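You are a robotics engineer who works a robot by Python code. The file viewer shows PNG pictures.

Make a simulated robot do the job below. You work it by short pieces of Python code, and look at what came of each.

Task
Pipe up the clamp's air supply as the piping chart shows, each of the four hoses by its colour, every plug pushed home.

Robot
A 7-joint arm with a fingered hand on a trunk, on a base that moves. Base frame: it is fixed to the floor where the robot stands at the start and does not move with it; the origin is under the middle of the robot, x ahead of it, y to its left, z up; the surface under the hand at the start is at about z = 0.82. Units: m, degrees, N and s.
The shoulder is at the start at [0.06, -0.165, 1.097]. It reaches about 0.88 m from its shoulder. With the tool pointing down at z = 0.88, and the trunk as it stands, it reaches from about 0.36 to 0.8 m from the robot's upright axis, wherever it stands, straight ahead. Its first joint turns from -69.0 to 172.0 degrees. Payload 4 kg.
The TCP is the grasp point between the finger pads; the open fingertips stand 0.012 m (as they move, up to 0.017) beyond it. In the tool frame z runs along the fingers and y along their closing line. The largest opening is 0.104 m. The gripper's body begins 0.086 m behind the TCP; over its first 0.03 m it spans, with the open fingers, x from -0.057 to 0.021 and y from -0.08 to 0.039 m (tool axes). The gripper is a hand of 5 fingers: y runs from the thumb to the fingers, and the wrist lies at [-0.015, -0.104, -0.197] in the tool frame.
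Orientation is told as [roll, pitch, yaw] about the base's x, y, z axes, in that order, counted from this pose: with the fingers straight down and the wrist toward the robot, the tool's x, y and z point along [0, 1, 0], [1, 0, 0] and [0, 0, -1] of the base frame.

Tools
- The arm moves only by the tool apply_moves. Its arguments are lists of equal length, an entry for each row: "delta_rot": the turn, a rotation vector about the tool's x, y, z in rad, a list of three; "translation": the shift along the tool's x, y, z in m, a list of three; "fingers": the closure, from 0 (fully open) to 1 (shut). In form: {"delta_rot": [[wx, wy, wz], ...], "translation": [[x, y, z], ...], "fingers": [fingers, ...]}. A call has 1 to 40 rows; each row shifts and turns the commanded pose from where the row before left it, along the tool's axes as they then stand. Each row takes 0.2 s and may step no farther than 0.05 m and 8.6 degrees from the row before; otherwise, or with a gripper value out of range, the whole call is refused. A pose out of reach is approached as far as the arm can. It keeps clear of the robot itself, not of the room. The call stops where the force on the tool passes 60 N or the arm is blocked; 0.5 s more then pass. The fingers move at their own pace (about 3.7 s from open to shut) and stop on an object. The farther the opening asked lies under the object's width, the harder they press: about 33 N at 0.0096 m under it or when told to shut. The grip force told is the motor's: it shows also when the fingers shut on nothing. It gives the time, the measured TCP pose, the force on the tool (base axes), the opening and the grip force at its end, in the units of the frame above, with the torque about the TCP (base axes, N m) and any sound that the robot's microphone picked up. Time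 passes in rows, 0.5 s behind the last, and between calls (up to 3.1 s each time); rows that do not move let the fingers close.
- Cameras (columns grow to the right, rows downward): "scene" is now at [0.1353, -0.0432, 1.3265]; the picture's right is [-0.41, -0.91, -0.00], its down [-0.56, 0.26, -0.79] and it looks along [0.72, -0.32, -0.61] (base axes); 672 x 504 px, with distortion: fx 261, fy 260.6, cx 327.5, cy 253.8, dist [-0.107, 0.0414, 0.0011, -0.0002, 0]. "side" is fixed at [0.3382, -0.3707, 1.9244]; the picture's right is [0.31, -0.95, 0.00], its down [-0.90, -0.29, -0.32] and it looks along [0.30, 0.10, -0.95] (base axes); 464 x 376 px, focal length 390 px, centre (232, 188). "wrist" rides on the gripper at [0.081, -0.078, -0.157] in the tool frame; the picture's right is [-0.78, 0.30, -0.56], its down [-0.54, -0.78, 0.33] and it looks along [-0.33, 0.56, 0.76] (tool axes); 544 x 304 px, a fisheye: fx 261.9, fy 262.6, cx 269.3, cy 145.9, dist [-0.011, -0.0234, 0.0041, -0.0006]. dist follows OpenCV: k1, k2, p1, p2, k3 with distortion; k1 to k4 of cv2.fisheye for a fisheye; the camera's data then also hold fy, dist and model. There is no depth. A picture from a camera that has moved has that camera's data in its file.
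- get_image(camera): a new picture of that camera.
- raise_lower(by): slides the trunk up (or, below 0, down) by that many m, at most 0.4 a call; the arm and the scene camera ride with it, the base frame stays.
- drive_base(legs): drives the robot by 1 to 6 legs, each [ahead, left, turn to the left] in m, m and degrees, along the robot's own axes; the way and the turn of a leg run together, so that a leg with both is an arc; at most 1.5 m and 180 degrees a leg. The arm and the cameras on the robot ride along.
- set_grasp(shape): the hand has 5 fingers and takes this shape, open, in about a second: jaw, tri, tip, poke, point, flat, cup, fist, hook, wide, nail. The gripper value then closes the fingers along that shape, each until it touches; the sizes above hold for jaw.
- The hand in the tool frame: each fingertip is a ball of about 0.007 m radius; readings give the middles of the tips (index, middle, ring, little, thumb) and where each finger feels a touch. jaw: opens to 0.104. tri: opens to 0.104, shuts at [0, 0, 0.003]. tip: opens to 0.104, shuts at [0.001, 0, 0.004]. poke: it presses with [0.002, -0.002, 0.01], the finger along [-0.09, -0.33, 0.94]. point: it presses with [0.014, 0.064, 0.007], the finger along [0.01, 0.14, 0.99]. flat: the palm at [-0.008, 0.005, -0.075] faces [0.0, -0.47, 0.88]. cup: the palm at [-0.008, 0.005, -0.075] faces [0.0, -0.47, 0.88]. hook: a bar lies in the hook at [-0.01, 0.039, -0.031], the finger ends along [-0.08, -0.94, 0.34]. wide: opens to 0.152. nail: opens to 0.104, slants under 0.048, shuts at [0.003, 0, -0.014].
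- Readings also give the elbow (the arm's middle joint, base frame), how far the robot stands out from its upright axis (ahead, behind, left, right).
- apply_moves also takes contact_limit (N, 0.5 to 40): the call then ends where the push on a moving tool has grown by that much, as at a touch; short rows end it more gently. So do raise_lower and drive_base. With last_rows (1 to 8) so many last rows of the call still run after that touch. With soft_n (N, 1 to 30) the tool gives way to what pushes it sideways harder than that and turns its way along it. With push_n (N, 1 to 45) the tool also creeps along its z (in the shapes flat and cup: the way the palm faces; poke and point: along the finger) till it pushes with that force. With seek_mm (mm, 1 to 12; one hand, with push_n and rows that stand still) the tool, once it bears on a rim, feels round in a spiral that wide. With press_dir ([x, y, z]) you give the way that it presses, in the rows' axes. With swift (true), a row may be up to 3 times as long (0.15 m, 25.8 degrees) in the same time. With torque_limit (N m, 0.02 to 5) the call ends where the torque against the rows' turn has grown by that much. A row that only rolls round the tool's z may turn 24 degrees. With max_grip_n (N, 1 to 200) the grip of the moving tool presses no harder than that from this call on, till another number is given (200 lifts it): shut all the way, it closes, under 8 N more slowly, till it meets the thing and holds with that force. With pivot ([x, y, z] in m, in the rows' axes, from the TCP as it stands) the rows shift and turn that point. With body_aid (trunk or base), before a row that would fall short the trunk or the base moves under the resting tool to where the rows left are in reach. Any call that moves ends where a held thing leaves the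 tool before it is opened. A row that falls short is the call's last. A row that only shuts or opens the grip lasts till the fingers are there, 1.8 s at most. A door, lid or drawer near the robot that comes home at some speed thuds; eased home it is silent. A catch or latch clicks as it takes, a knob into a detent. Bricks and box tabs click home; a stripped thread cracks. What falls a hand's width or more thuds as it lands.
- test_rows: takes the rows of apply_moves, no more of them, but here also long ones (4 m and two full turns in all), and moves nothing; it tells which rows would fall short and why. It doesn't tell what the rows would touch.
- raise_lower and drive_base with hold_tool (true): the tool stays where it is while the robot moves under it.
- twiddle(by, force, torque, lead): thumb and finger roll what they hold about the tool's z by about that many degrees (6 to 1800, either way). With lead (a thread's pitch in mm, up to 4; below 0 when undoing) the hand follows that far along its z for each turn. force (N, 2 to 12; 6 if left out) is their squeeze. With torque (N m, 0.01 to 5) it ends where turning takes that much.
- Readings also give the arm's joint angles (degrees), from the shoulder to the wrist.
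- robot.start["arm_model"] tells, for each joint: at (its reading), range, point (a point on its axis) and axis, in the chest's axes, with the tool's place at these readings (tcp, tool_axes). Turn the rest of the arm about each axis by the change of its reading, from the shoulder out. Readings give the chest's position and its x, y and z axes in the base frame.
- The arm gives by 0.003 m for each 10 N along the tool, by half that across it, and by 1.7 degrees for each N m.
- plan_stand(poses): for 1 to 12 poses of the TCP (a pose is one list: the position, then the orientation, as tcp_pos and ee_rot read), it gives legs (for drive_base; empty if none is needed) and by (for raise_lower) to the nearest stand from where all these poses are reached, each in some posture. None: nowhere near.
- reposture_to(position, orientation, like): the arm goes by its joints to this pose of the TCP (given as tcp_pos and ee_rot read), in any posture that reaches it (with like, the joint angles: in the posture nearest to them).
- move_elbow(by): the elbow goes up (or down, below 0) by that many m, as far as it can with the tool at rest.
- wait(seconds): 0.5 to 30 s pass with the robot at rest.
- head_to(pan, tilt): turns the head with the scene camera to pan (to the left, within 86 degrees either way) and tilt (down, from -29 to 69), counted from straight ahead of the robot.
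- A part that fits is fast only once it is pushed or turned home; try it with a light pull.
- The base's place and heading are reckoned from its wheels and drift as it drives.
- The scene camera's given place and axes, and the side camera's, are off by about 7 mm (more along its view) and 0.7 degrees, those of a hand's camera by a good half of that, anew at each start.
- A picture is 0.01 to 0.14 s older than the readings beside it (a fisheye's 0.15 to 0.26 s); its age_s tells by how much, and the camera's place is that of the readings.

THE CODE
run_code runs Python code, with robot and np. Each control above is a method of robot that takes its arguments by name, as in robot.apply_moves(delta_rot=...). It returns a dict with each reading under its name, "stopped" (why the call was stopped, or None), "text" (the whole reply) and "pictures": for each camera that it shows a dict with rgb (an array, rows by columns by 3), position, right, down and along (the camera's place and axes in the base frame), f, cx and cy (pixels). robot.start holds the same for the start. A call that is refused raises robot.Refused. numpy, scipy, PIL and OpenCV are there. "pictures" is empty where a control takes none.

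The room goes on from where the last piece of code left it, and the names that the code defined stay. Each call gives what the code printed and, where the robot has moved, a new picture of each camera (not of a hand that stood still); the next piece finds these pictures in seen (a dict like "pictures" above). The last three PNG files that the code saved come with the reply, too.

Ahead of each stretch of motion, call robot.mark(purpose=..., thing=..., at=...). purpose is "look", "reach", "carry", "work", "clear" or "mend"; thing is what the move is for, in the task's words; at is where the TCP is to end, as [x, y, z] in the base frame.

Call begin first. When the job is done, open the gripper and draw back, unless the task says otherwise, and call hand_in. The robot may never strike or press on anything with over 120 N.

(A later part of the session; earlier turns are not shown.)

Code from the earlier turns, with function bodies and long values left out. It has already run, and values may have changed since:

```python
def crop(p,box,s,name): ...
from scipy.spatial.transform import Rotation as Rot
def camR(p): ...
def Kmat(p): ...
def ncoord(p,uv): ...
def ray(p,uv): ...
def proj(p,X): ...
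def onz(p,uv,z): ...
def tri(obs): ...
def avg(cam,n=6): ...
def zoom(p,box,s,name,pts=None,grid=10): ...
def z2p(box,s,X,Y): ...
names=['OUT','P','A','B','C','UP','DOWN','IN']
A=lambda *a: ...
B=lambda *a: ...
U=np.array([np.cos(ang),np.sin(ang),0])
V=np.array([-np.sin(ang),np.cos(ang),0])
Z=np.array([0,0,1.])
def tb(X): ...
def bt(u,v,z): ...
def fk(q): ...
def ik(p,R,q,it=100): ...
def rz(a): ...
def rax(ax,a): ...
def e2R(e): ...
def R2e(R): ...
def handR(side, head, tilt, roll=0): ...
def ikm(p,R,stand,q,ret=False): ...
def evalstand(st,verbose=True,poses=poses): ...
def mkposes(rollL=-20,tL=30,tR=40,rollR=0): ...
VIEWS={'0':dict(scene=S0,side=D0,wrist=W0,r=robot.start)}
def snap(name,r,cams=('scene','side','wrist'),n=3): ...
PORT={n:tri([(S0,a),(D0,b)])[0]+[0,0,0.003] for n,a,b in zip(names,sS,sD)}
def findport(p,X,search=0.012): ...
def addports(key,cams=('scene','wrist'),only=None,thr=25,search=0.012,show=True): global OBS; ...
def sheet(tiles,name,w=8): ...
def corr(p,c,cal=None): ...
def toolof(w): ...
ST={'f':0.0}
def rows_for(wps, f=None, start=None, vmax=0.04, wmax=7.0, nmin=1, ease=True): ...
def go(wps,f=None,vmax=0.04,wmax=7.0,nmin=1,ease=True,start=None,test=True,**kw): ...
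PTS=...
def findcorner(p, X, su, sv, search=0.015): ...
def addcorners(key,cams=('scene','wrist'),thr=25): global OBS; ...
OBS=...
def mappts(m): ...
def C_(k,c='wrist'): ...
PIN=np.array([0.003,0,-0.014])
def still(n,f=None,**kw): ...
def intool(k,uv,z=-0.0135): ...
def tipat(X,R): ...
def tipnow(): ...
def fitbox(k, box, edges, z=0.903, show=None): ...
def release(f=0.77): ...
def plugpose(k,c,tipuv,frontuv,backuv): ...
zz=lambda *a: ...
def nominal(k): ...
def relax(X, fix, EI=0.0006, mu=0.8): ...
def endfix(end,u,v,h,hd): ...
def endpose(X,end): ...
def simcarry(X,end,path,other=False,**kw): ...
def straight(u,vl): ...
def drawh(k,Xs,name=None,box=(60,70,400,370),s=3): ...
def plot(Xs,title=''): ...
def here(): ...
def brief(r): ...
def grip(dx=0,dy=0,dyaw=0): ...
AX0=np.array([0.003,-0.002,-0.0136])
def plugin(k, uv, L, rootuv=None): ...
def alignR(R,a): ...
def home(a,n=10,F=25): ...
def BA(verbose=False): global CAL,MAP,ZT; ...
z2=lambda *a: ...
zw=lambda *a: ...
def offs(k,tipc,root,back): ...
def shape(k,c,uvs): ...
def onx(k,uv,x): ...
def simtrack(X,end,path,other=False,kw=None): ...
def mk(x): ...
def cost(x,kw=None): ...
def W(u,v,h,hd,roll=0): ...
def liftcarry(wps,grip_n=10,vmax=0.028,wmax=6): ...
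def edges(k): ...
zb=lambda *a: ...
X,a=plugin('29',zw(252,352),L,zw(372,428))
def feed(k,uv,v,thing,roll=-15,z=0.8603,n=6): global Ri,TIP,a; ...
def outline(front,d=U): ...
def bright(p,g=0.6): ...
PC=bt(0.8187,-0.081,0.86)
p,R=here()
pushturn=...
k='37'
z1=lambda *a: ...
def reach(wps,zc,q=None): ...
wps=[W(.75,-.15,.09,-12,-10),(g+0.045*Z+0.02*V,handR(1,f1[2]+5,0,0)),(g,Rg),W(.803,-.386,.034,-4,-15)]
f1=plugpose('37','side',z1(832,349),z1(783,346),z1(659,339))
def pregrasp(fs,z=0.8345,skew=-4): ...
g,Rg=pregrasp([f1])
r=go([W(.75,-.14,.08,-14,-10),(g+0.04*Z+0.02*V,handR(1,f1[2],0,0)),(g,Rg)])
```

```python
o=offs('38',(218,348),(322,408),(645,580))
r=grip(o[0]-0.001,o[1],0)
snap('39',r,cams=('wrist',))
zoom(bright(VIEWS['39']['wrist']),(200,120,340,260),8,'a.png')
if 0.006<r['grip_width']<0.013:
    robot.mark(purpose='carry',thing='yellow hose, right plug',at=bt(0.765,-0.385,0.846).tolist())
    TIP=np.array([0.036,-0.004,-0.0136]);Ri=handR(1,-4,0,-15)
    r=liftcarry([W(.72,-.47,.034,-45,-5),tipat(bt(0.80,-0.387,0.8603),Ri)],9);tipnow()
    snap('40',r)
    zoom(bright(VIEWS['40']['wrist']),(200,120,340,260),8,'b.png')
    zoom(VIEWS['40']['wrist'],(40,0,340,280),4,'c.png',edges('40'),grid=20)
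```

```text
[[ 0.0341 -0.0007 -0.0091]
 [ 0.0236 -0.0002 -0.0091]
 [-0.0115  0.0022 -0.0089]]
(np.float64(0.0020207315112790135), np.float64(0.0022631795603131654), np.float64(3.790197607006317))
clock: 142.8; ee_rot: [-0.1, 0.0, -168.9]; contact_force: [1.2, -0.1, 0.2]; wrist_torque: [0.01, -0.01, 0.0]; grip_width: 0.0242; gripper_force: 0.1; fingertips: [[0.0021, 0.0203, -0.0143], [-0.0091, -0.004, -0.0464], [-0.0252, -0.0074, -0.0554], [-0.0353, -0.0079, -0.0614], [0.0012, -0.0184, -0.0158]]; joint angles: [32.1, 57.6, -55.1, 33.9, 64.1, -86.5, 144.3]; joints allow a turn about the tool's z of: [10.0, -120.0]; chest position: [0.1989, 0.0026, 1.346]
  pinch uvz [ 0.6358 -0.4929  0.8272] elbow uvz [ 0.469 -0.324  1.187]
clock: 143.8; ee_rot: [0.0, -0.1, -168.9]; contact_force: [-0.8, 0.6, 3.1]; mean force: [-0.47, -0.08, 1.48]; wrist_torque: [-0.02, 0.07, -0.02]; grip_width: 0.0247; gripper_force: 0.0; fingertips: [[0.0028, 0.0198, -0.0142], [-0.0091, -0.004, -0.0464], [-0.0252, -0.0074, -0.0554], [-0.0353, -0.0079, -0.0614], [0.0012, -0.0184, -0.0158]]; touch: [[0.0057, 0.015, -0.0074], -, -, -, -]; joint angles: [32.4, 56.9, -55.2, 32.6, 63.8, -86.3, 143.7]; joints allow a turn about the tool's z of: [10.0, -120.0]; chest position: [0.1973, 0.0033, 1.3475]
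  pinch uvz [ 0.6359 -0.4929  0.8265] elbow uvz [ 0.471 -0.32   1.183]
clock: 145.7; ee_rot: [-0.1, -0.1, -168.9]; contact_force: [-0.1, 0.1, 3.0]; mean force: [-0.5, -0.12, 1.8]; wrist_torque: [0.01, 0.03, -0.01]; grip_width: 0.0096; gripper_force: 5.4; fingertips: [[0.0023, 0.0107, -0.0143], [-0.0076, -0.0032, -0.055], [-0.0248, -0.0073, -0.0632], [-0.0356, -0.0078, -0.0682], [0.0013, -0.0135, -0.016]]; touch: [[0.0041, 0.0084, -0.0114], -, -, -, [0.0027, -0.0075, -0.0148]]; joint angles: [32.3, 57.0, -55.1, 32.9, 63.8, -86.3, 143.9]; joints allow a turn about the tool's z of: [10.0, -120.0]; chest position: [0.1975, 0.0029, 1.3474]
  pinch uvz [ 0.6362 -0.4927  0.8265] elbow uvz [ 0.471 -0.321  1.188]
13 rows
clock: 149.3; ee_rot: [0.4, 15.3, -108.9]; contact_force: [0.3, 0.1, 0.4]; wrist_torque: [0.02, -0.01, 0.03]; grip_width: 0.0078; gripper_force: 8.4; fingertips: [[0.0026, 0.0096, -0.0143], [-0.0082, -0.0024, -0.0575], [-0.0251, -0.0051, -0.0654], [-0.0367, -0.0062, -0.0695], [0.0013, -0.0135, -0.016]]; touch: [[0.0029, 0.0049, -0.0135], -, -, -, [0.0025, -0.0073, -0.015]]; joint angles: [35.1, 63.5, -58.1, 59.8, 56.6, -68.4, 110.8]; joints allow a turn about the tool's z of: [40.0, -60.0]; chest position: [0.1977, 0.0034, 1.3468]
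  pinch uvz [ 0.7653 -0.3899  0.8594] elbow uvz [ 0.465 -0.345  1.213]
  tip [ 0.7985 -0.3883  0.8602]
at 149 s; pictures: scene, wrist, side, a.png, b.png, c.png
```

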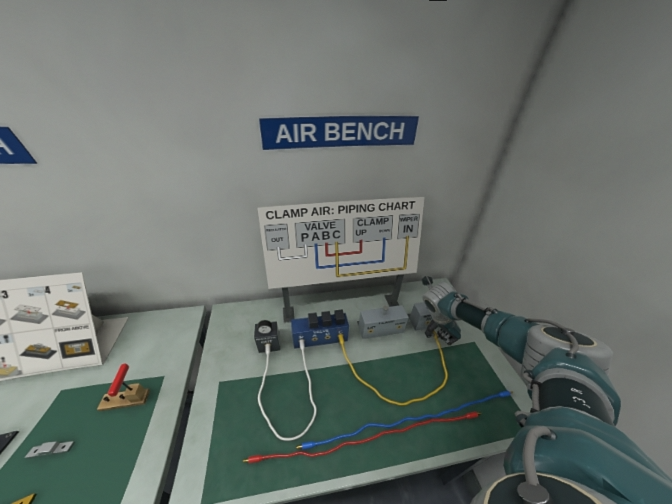

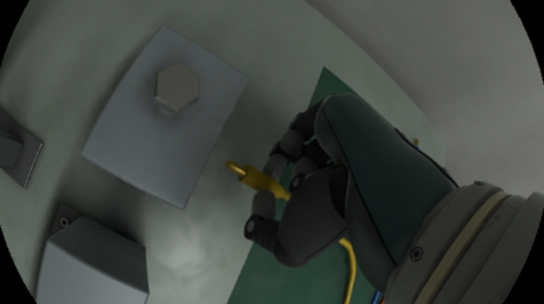

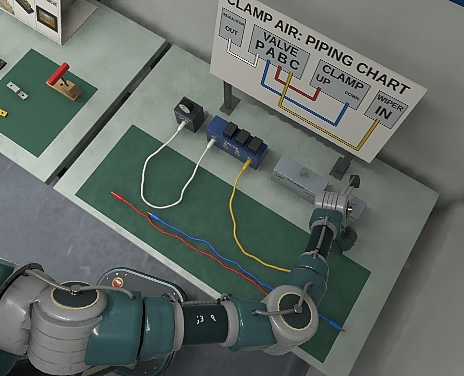

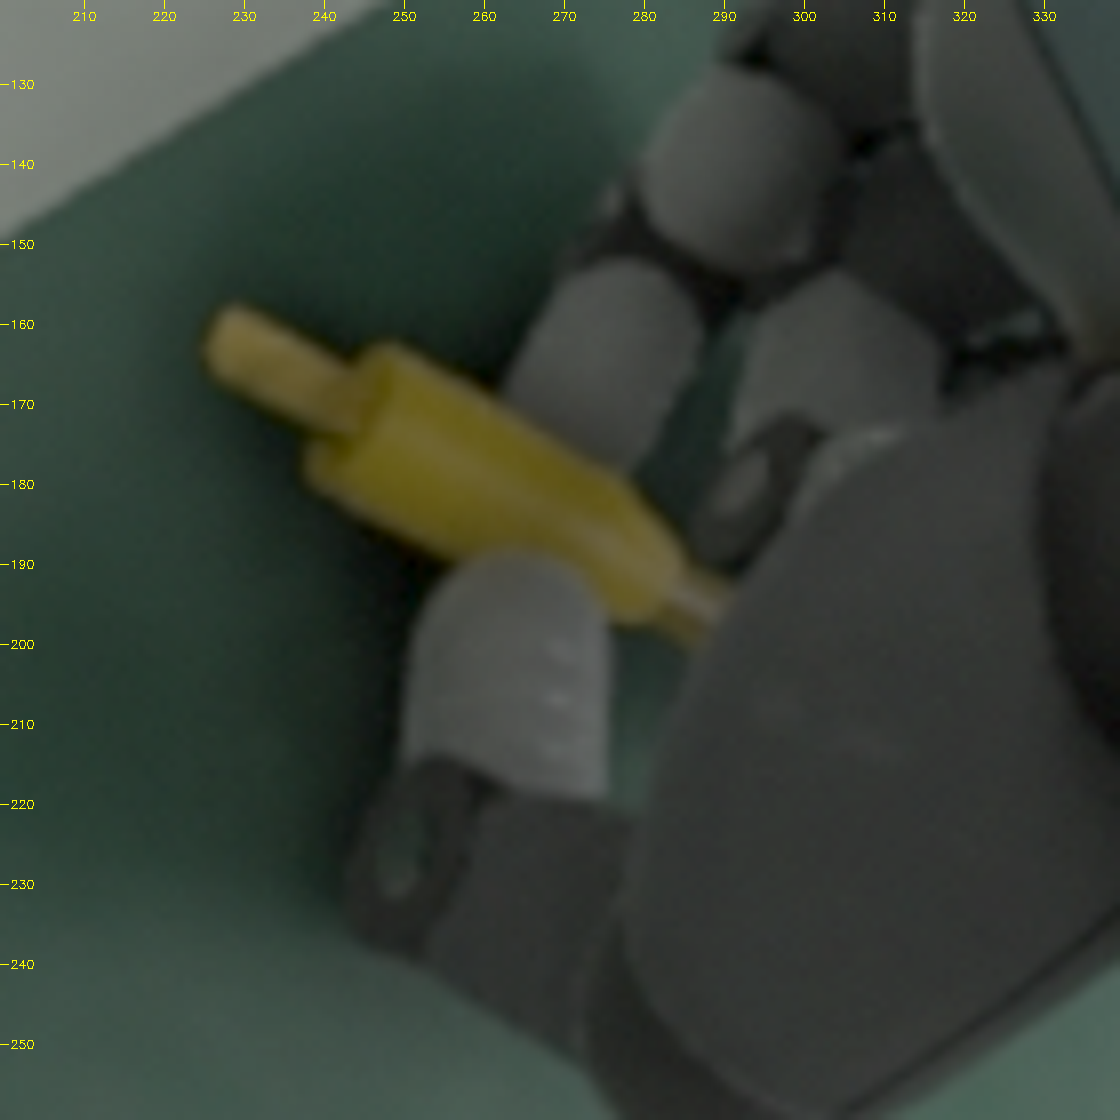

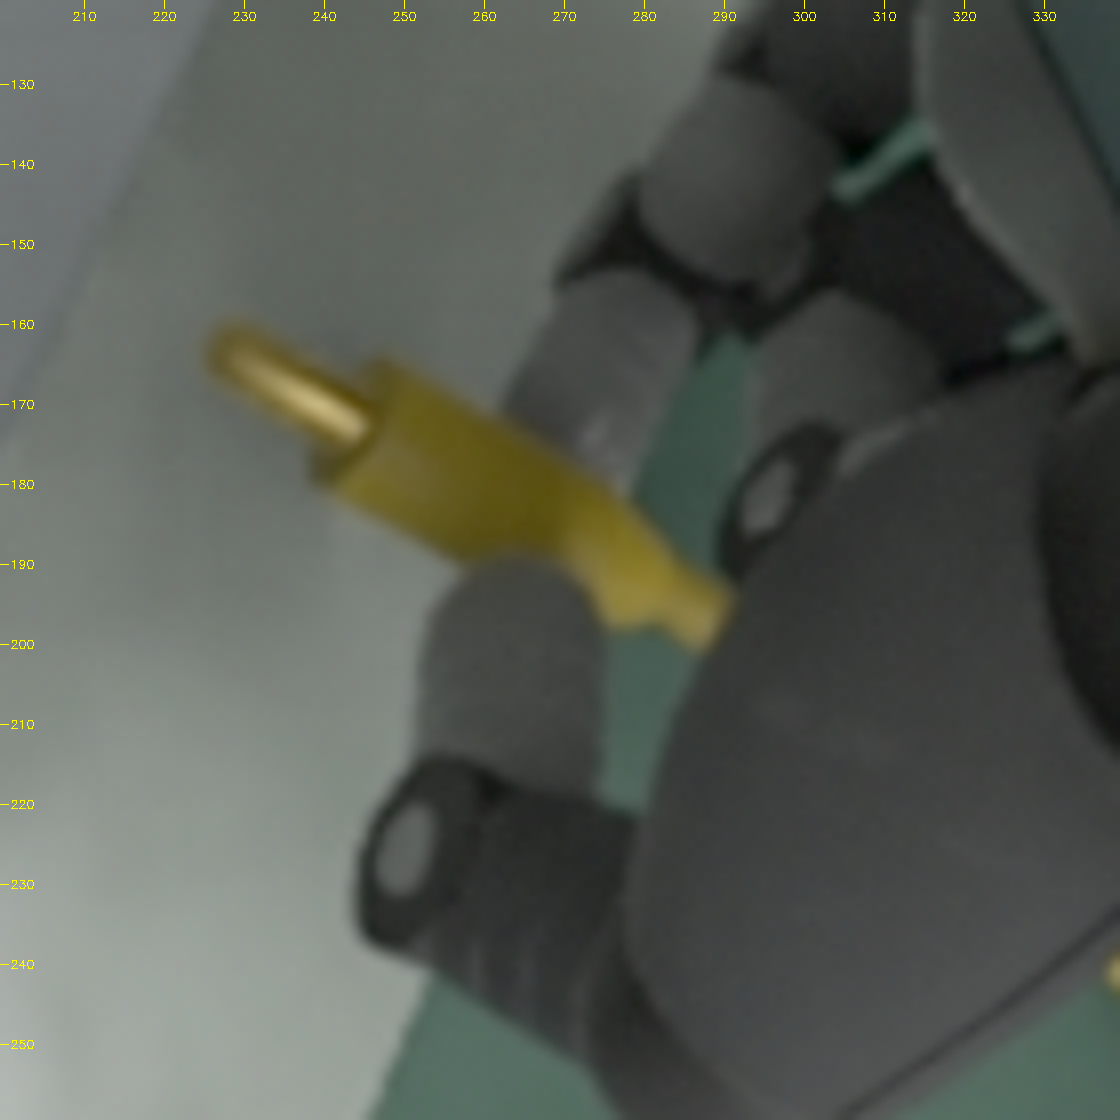

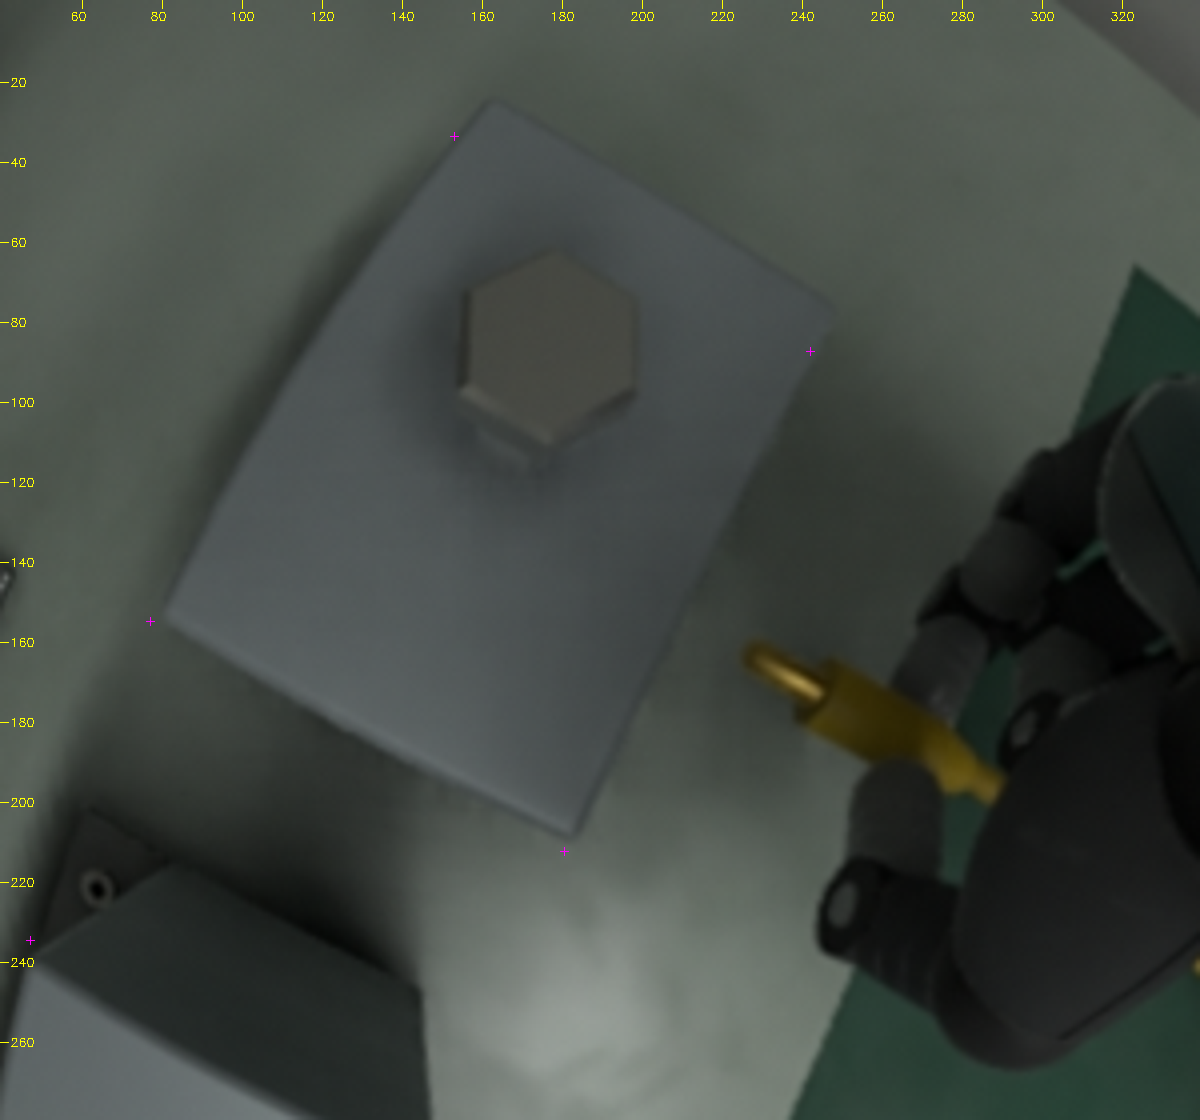

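```python
zb=lambda *a:z2p((40,0),4,*a)
for z in [0.901,0.903,0.906]:print(z,[tb(onz(C_('40'),zb(*uv),z))[:2] for uv in [(575,843),(840,308),(492,94),(160,615),(33,958)]])
print('clamp bottom',tb(onz(C_('40'),zb(421,988),ZT)),'mat',tb(onz(C_('40'),zb(1134,262),ZT)),tb(PTS['matBR']))
t0=intool('39',zw(241,342),-0.0136);L=t0[0]-0.003;print(t0)
X,a=plugin('40',zw(238,354),L,zw(352,425))
p,R=toolof(VIEWS['40']['wrist']);print(tb(p+R@X),tb(here()[0]+R@X))
def onu(p,uv,u=0.8187):
    o,d=ray(p,uv);return tb(o+d*(u-o@U)/(d@U))
t=addcorners('38',['wrist'])+addcorners('40',['wrist'])+addcorners('28',['wrist'])+addcorners('26',['wrist'])+addports('28',['wrist'],['A','B'],search=0.006)+addports('38',['scene'],['A','B','UP','DOWN','IN'],thr=20)
sheet(t,'b.png')
zoom(VIEWS['1']['scene'],(360,230,470,300),12,'a.png',proj(C_('1','scene'),[bt(0.8187,v,z) for v in (-0.1505,-0.3105,-0.349,-0.421) for z in (0.903,ZT)]+[PORT[n] for n in names[5:]]))
```

```text
0.901 [array([ 0.8177, -0.3523]), array([ 0.8176, -0.428 ]), array([ 0.873 , -0.4282]), array([ 0.8726, -0.3521]), array([ 0.8724, -0.3079])]
0.903 [array([ 0.818 , -0.3524]), array([ 0.818 , -0.4268]), array([ 0.8724, -0.427 ]), array([ 0.8721, -0.3522]), array([ 0.8718, -0.3088])]
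0.906 [array([ 0.8186, -0.3525]), array([ 0.8185, -0.4251]), array([ 0.8716, -0.4252]), array([ 0.8713, -0.3524]), array([ 0.871, -0.31 ])]
clamp bottom [ 0.8192 -0.3096  0.8202] mat [ 0.739  -0.5394  0.8202] [ 0.7389 -0.5341  0.8202]
[ 0.0338 -0.0014 -0.0136]
tip centre [ 0.0338 -0.0028 -0.0142] yaw -1.5 pitch(+down) -1.1 | level: [ 0.0336 -0.0025 -0.0136] [ 0.0222 -0.0024 -0.0136]
[ 0.7959 -0.3899  0.8607] [ 0.7962 -0.3895  0.8605]
at 149 s; pictures: b.png, a.png
```

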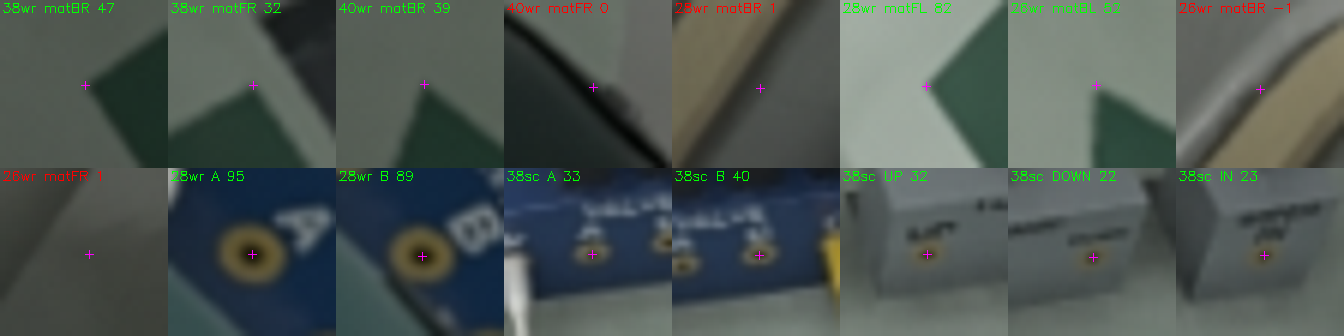

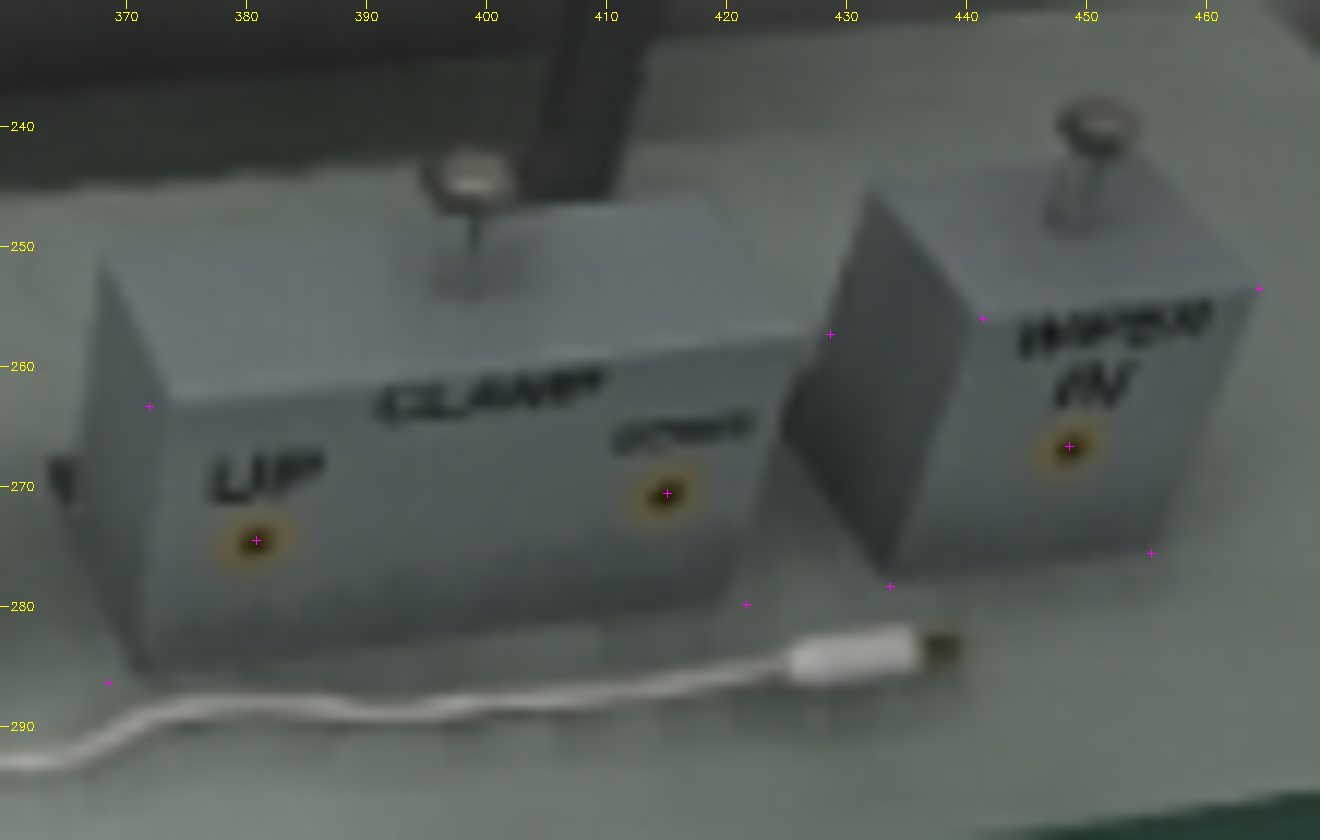

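```python
OBS=[o for o in OBS if o[0] not in ('38','40','28','26')]
def feed(k,uv,v,thing,roll=-15,z=0.8603,n=7):
    # v: the port's place as seen in picture k
    global TIP,Ri,a
    X,a=plugin(k,uv,L);X=(X+intool(k,uv,-0.0136))/2;a=X-(AX0+[0,0.001,0]);a/=np.linalg.norm(a)
    TIP=X+0.0028*a;Ri=alignR(handR(1,0,0,roll),a)
    robot.mark(purpose='work',thing=thing,at=(bt(0.833,v,z)-Ri@TIP).tolist())
    p,R=toolof(VIEWS[k]['wrist']);p2=here()[0];p=p2+V*((p-p2)@V)
    r=go([tipat(bt(0.8165,v,z),Ri)],vmax=0.006,wmax=2,start=(p,R),max_grip_n=10);tipnow()
    r=still(n,push_n=7,soft_n=1.5,press_dir=a.tolist());print(tb(r['contact_force']));return r,tipnow()
r,t=feed('40',zw(238,354),-0.3893,'yellow plug into wiper IN')
snap('41',r,cams=('wrist',))
PC=bt(0.8187,-0.3895,0.86);k='41'
zoom(bright(VIEWS[k]['wrist']),(220,140,330,230),10,'a.png',proj(C_(k),outline(PC)))
ok=False
if t[0]>0.8245:
    r,ok=pushturn(21,10,-3,0.0035,0.0005,m=6)
    snap('42',r);k='42'
    zoom(bright(VIEWS[k]['wrist']),(220,140,330,230),10,'b.png',proj(C_(k),outline(PC)))
```

```text
tip centre [ 0.0338 -0.0028 -0.0142] yaw -1.5 pitch(+down) -1.1 | level: [ 0.0336 -0.0025 -0.0136] 
3 rows
clock: 150.3; ee_rot: [-0.9, 15.1, -108.2]; contact_force: [-0.3, -0.7, 0.2]; wrist_torque: [0.01, 0.01, 0.01]; grip_width: 0.0073; gripper_force: 10.2; fingertips: [[0.0026, 0.0096, -0.0143], [-0.0087, -0.0019, -0.0586], [-0.0253, -0.0043, -0.0661], [-0.0361, -0.0058, -0.0708], [0.003, -0.013, -0.0159]]; touch: [[0.0031, 0.0059, -0.0139], -, -, -, [0.0032, -0.0071, -0.0143]]; joint angles: [38.7, 60.0, -58.0, 53.5, 55.8, -69.8, 105.8]; joints allow a turn about the tool's z of: [30.0, -60.0]; chest position: [0.1995, 0.0035, 1.3469]
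  pinch uvz [ 0.7831 -0.389   0.8612] elbow uvz [ 0.478 -0.331  1.209]
  err mm [0.2 1.3 0.8] deg [-0.15 -0.41 -0.39]
  tip [ 0.8167 -0.3882  0.8613]
clock: 152.1; ee_rot: [-1.2, 15.0, -107.9]; contact_force: [-6.2, 1.2, -1.0]; mean force: [-4.47, 1.03, -0.41]; wrist_torque: [0.01, -0.08, -0.01]; grip_width: 0.0071; gripper_force: 10.7; fingertips: [[0.0034, 0.0099, -0.0132], [-0.0087, -0.0019, -0.0586], [-0.0253, -0.0043, -0.0661], [-0.0361, -0.0058, -0.0708], [0.002, -0.0132, -0.0142]]; touch: [[0.0032, 0.0047, -0.0122], -, -, -, [0.0024, -0.0084, -0.0136]]; joint angles: [39.6, 59.0, -58.1, 51.6, 55.5, -69.9, 104.5]; joints allow a turn about the tool's z of: [20.0, -60.0]; chest position: [0.1978, 0.0049, 1.3464]
  pinch uvz [ 0.787  -0.3903  0.86  ] elbow uvz [ 0.486 -0.326  1.204]
[-6.3008 -0.4236 -1.    ]
  tip [ 0.8206 -0.3892  0.86  ]
at 152 s; pictures: scene, wrist, side, a.png
```

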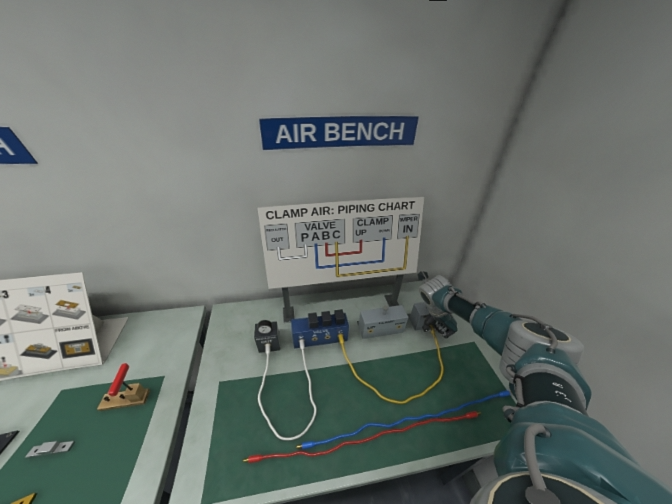

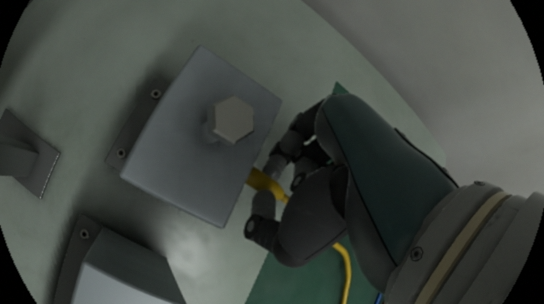

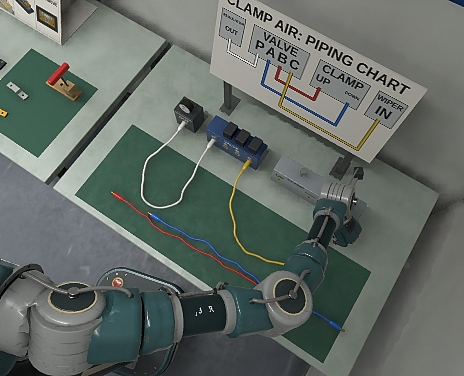

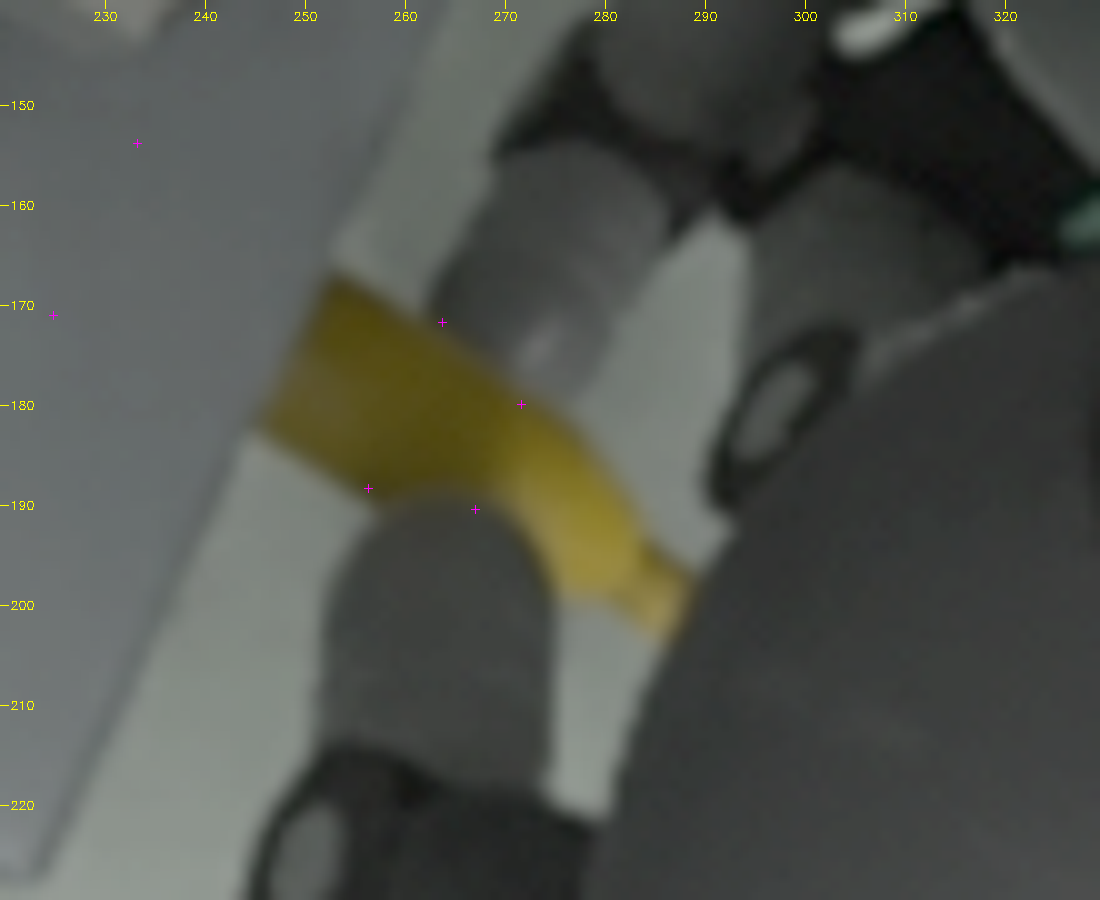

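```python
zc_=lambda *a:z2p((220,140),10,*a)
for uv in [(332,268),(430,322),(540,402),(253,432),(365,503),(635,572)]:print(tb(onz(C_('41'),zc_(*uv),0.860)),intool('41',zc_(*uv),-0.0136))
print('40:',[intool('40',zw(*uv),-0.0136) for uv in [(400,360),(600,480),(330,497),(455,565),(668,598)]])
zoom(bright(VIEWS['41']['wrist']),(100,30,320,250),5,'a.png',grid=20)
VIEWS['41']['scene']=avg('scene');VIEWS['41']['side']=avg('side')
zoom(bright(VIEWS['41']['scene']),(395,290,465,360),14,'b.png',proj(C_('41','scene'),[PORT['IN'],PORT['IN']-0.0475*U,PORT['DOWN']]))
```

```text
[ 0.8027 -0.3952  0.86  ] [ 0.0178  0.0054 -0.0136]
[ 0.7946 -0.3954  0.86  ] [ 0.0096  0.006  -0.0136]
[ 0.7845 -0.3943  0.86  ] [-0.0006  0.0054 -0.0136]
[ 0.8029 -0.3829  0.86  ] [ 0.0186 -0.0082 -0.0136]
[ 0.7935 -0.3822  0.86  ] [ 0.0093 -0.0084 -0.0136]
[ 0.7721 -0.3869  0.86  ] [-0.0122 -0.0023 -0.0136]
40: [array([ 0.0205,  0.0053, -0.0136]), array([-0.0013,  0.0059, -0.0136]), array([ 0.0215, -0.0091, -0.0136]), array([ 0.009 , -0.0085, -0.0136]), array([-0.0116, -0.0006, -0.0136])]
at 152 s; pictures: a.png, b.png
```

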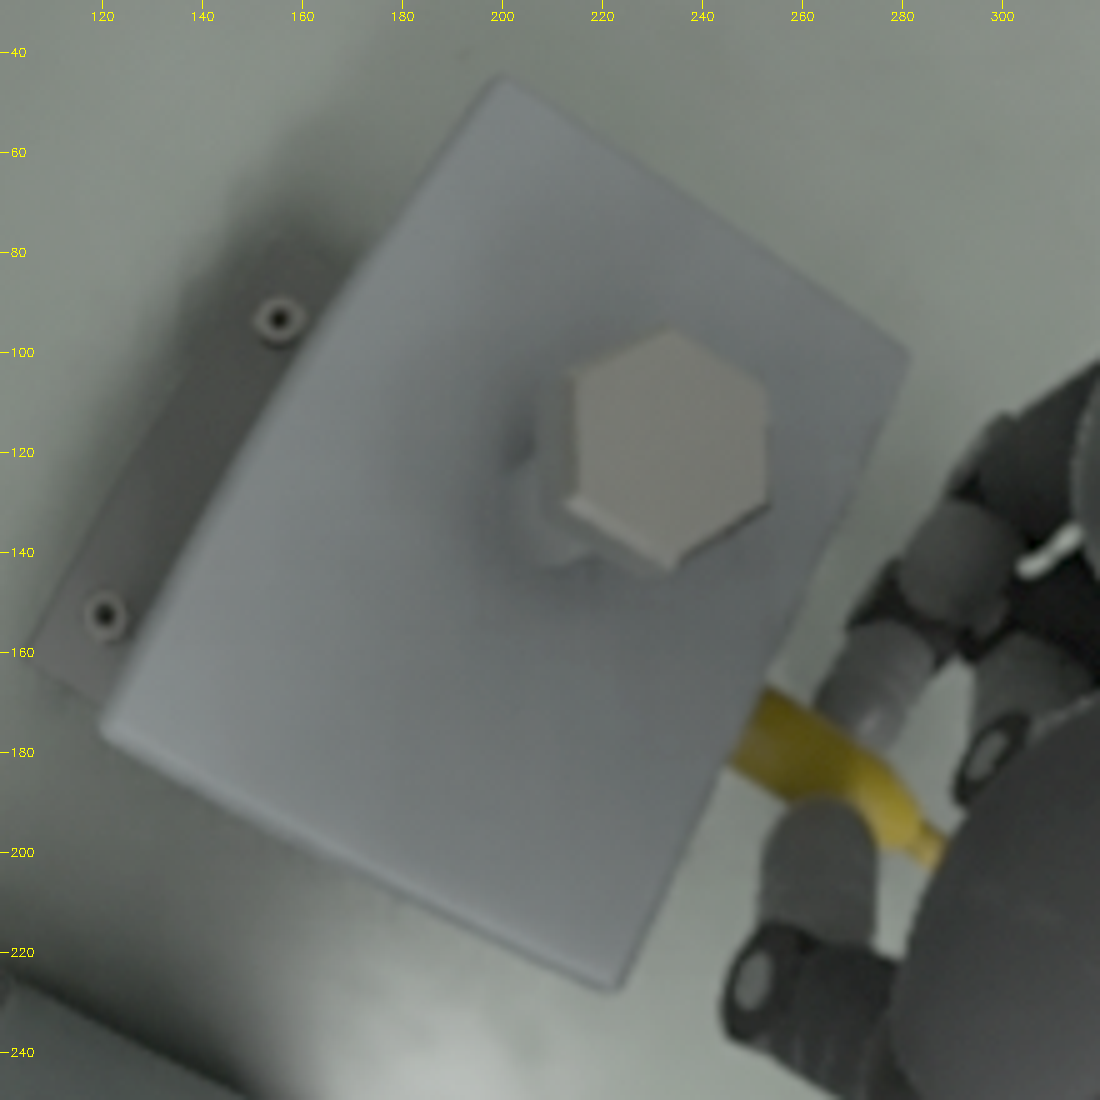

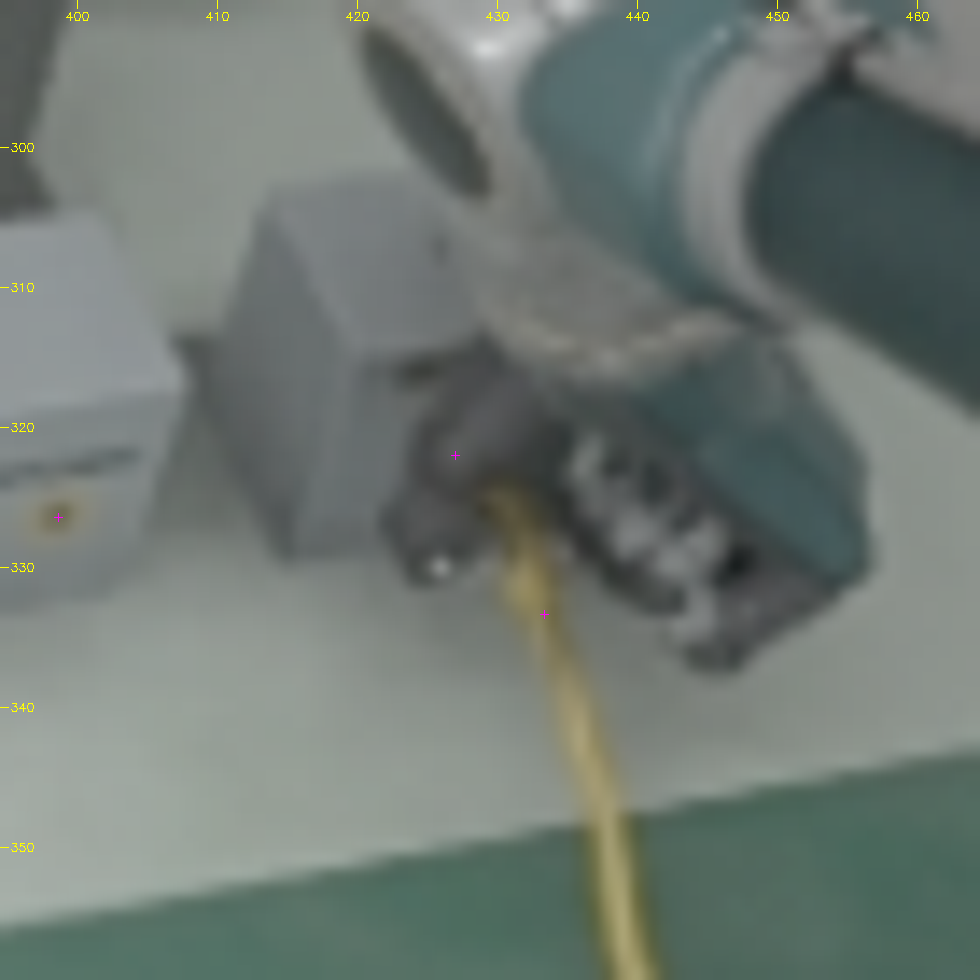

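```python
zb=lambda *a:z2p((100,30),5,*a)
print([tb(onz(C_('41'),zb(*uv),0.9035))[:2] for uv in [(619,1001),(917,349),(499,66),(95,735)]])
r=still(5,push_n=7,seek_mm=2.5,press_dir=a.tolist(),max_grip_n=12);print(tb(r['contact_force']));t=tipnow()
snap('42',r);k='42'
zoom(bright(VIEWS[k]['wrist']),(220,140,330,230),10,'b.png',proj(C_(k),outline(PC)))
```

```text
[array([ 0.8198, -0.3506]), array([ 0.8203, -0.4245]), array([ 0.8738, -0.4241]), array([ 0.873 , -0.3501])]
clock: 161.6; ee_rot: [-2.8, 15.0, -107.3]; contact_force: [-4.3, 1.1, -0.6]; mean force: [-4.34, 1.19, -0.39]; wrist_torque: [-0.05, -0.07, -0.02]; grip_width: 0.0059; gripper_force: 12.1; fingertips: [[0.0043, 0.0089, -0.0124], [-0.0087, -0.0019, -0.0586], [-0.0253, -0.0043, -0.0661], [-0.0361, -0.0058, -0.0708], [0.0021, -0.0123, -0.0146]]; touch: [[0.0031, 0.0049, -0.0128], -, -, -, [0.0015, -0.0071, -0.0143]]; joint angles: [41.5, 56.1, -57.2, 46.3, 54.8, -70.7, 99.9]; joints allow a turn about the tool's z of: [20.0, -60.0]; the tool went since the first touch: [0.0079, -0.0017, -0.0015]; chest position: [0.1981, 0.0051, 1.3464]; stopped in row 5: it sank and bears again, or is held from two sides; the commanded pose is now the measured one
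  pinch uvz [ 0.7951 -0.3898  0.8594] elbow uvz [ 0.496 -0.315  1.199]
[-4.4383 -0.0349 -0.6   ]
  tip [ 0.8286 -0.388   0.8585]
at 162 s; pictures: scene, wrist, side, b.png
```

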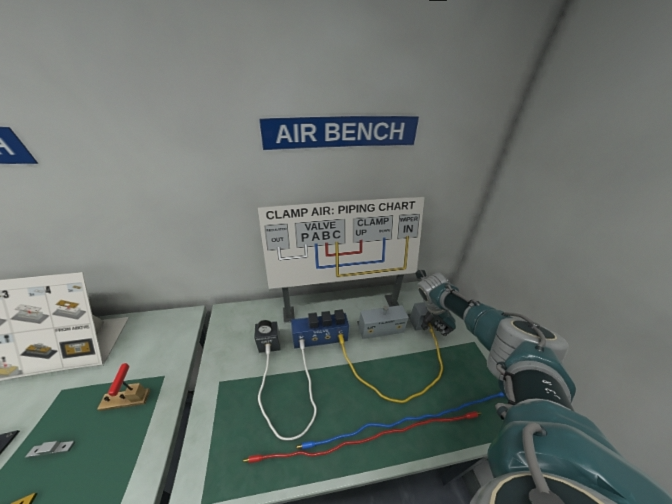

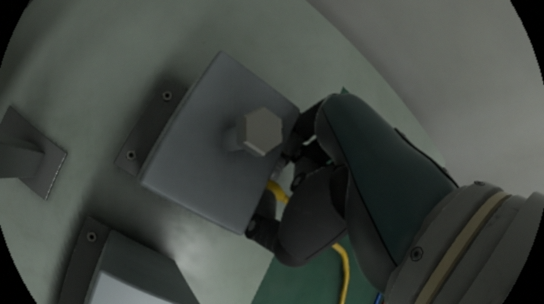

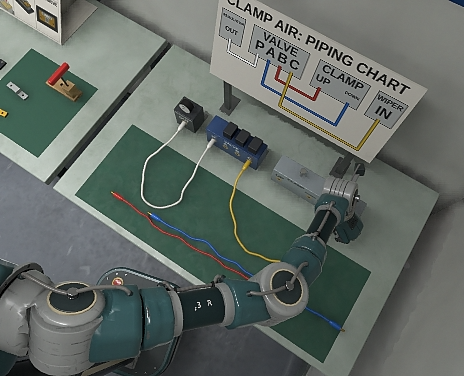

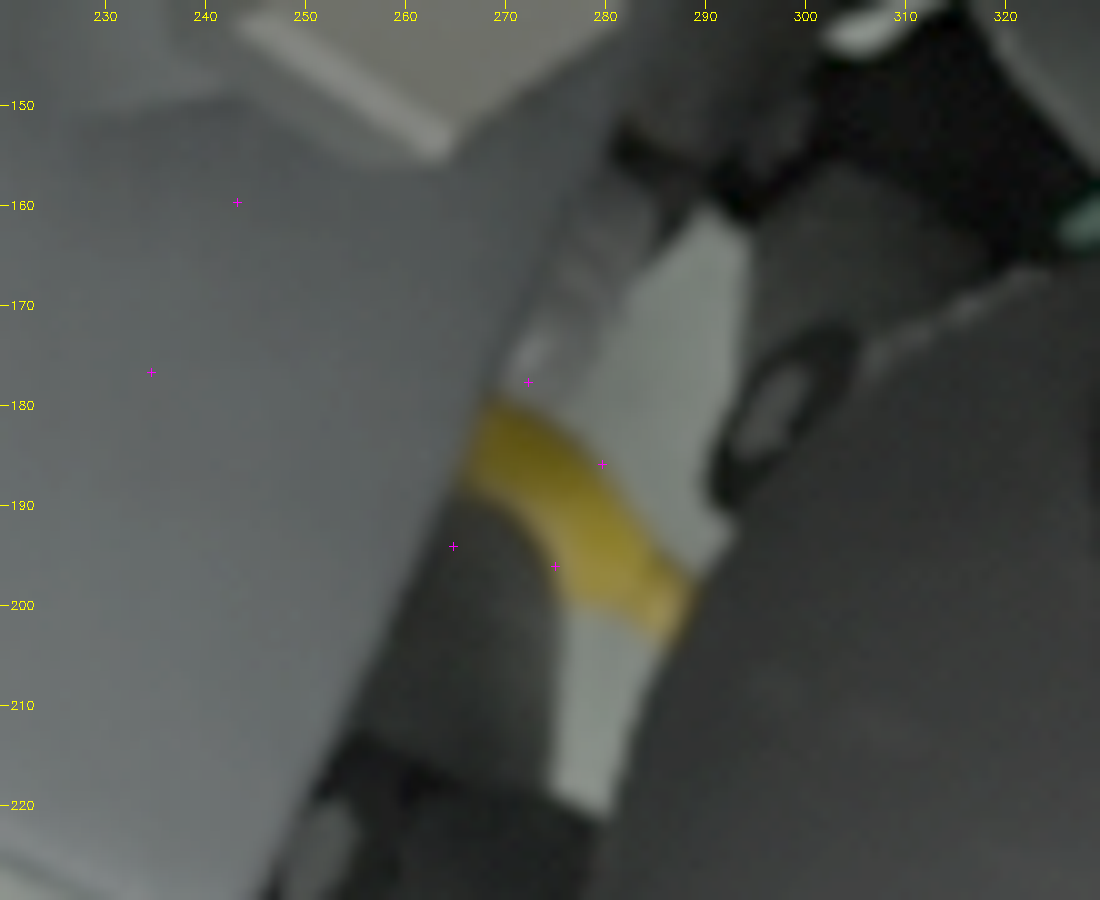

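```python
r,ok=pushturn(22,10,-4,0.0025,0.0005,m=6)
snap('43',r);k='43'
zoom(bright(VIEWS[k]['wrist']),(220,140,330,230),10,'b.png',proj(C_(k),outline(PC)))
zoom(VIEWS[k]['side'],(100,170,220,260),9,'a.png')
zoom(VIEWS[k]['scene'],(235,400,375,480),9,'c.png')
```

```text
clock: 163.9; ee_rot: [-2.9, 14.8, -111.7]; contact_force: [-16.4, 5.8, 1.8]; mean force: [-15.02, 5.23, 2.07]; wrist_torque: [-0.07, -0.21, -0.09]; grip_width: 0.0053; gripper_force: 22.0; fingertips: [[0.0032, 0.0092, -0.0128], [-0.0087, -0.0019, -0.0586], [-0.0253, -0.0043, -0.0661], [-0.0361, -0.0058, -0.0708], [-0.0025, -0.0106, -0.0159]]; touch: [[0.0033, 0.0043, -0.0125], -, -, -, [-0.0016, -0.006, -0.0142]]; joint angles: [45.4, 51.2, -57.0, 37.0, 53.5, -71.8, 99.3]; joints allow a turn about the tool's z of: [10.0, -70.0]; chest position: [0.195, 0.0058, 1.3464]; heard: snap
  pinch uvz [ 0.8068 -0.3904  0.8596] elbow uvz [ 0.515 -0.288  1.196]
  tip [ 0.8404 -0.3913  0.8586]
  F [-17.3   1.4   1.8] T [-0.01 -0.22 -0.09]
clock: 165.7; ee_rot: [-2.8, 15.1, -111.1]; contact_force: [5.9, -2.2, 1.2]; mean force: [6.8, -2.57, 1.64]; wrist_torque: [0.04, 0.06, 0.05]; grip_width: 0.0059; gripper_force: 11.4; fingertips: [[0.0032, 0.0092, -0.0128], [-0.0087, -0.0019, -0.0586], [-0.0253, -0.0043, -0.0661], [-0.0361, -0.0058, -0.0708], [0.0005, -0.0113, -0.0168]]; touch: [[0.0016, 0.0055, -0.0118], -, -, -, [0.001, -0.0068, -0.0136]]; joint angles: [42.7, 54.4, -56.2, 43.4, 54.0, -72.3, 101.9]; joints allow a turn about the tool's z of: [10.0, -60.0]; chest position: [0.1998, 0.0023, 1.346]
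  pinch uvz [ 0.8017 -0.389   0.8602] elbow uvz [ 0.5   -0.308  1.198]
  tip [ 0.8353 -0.3896  0.8593]
  F [ 6.3 -0.6  1.2]
at 166 s; pictures: scene, wrist, side, b.png, a.png, c.png
```

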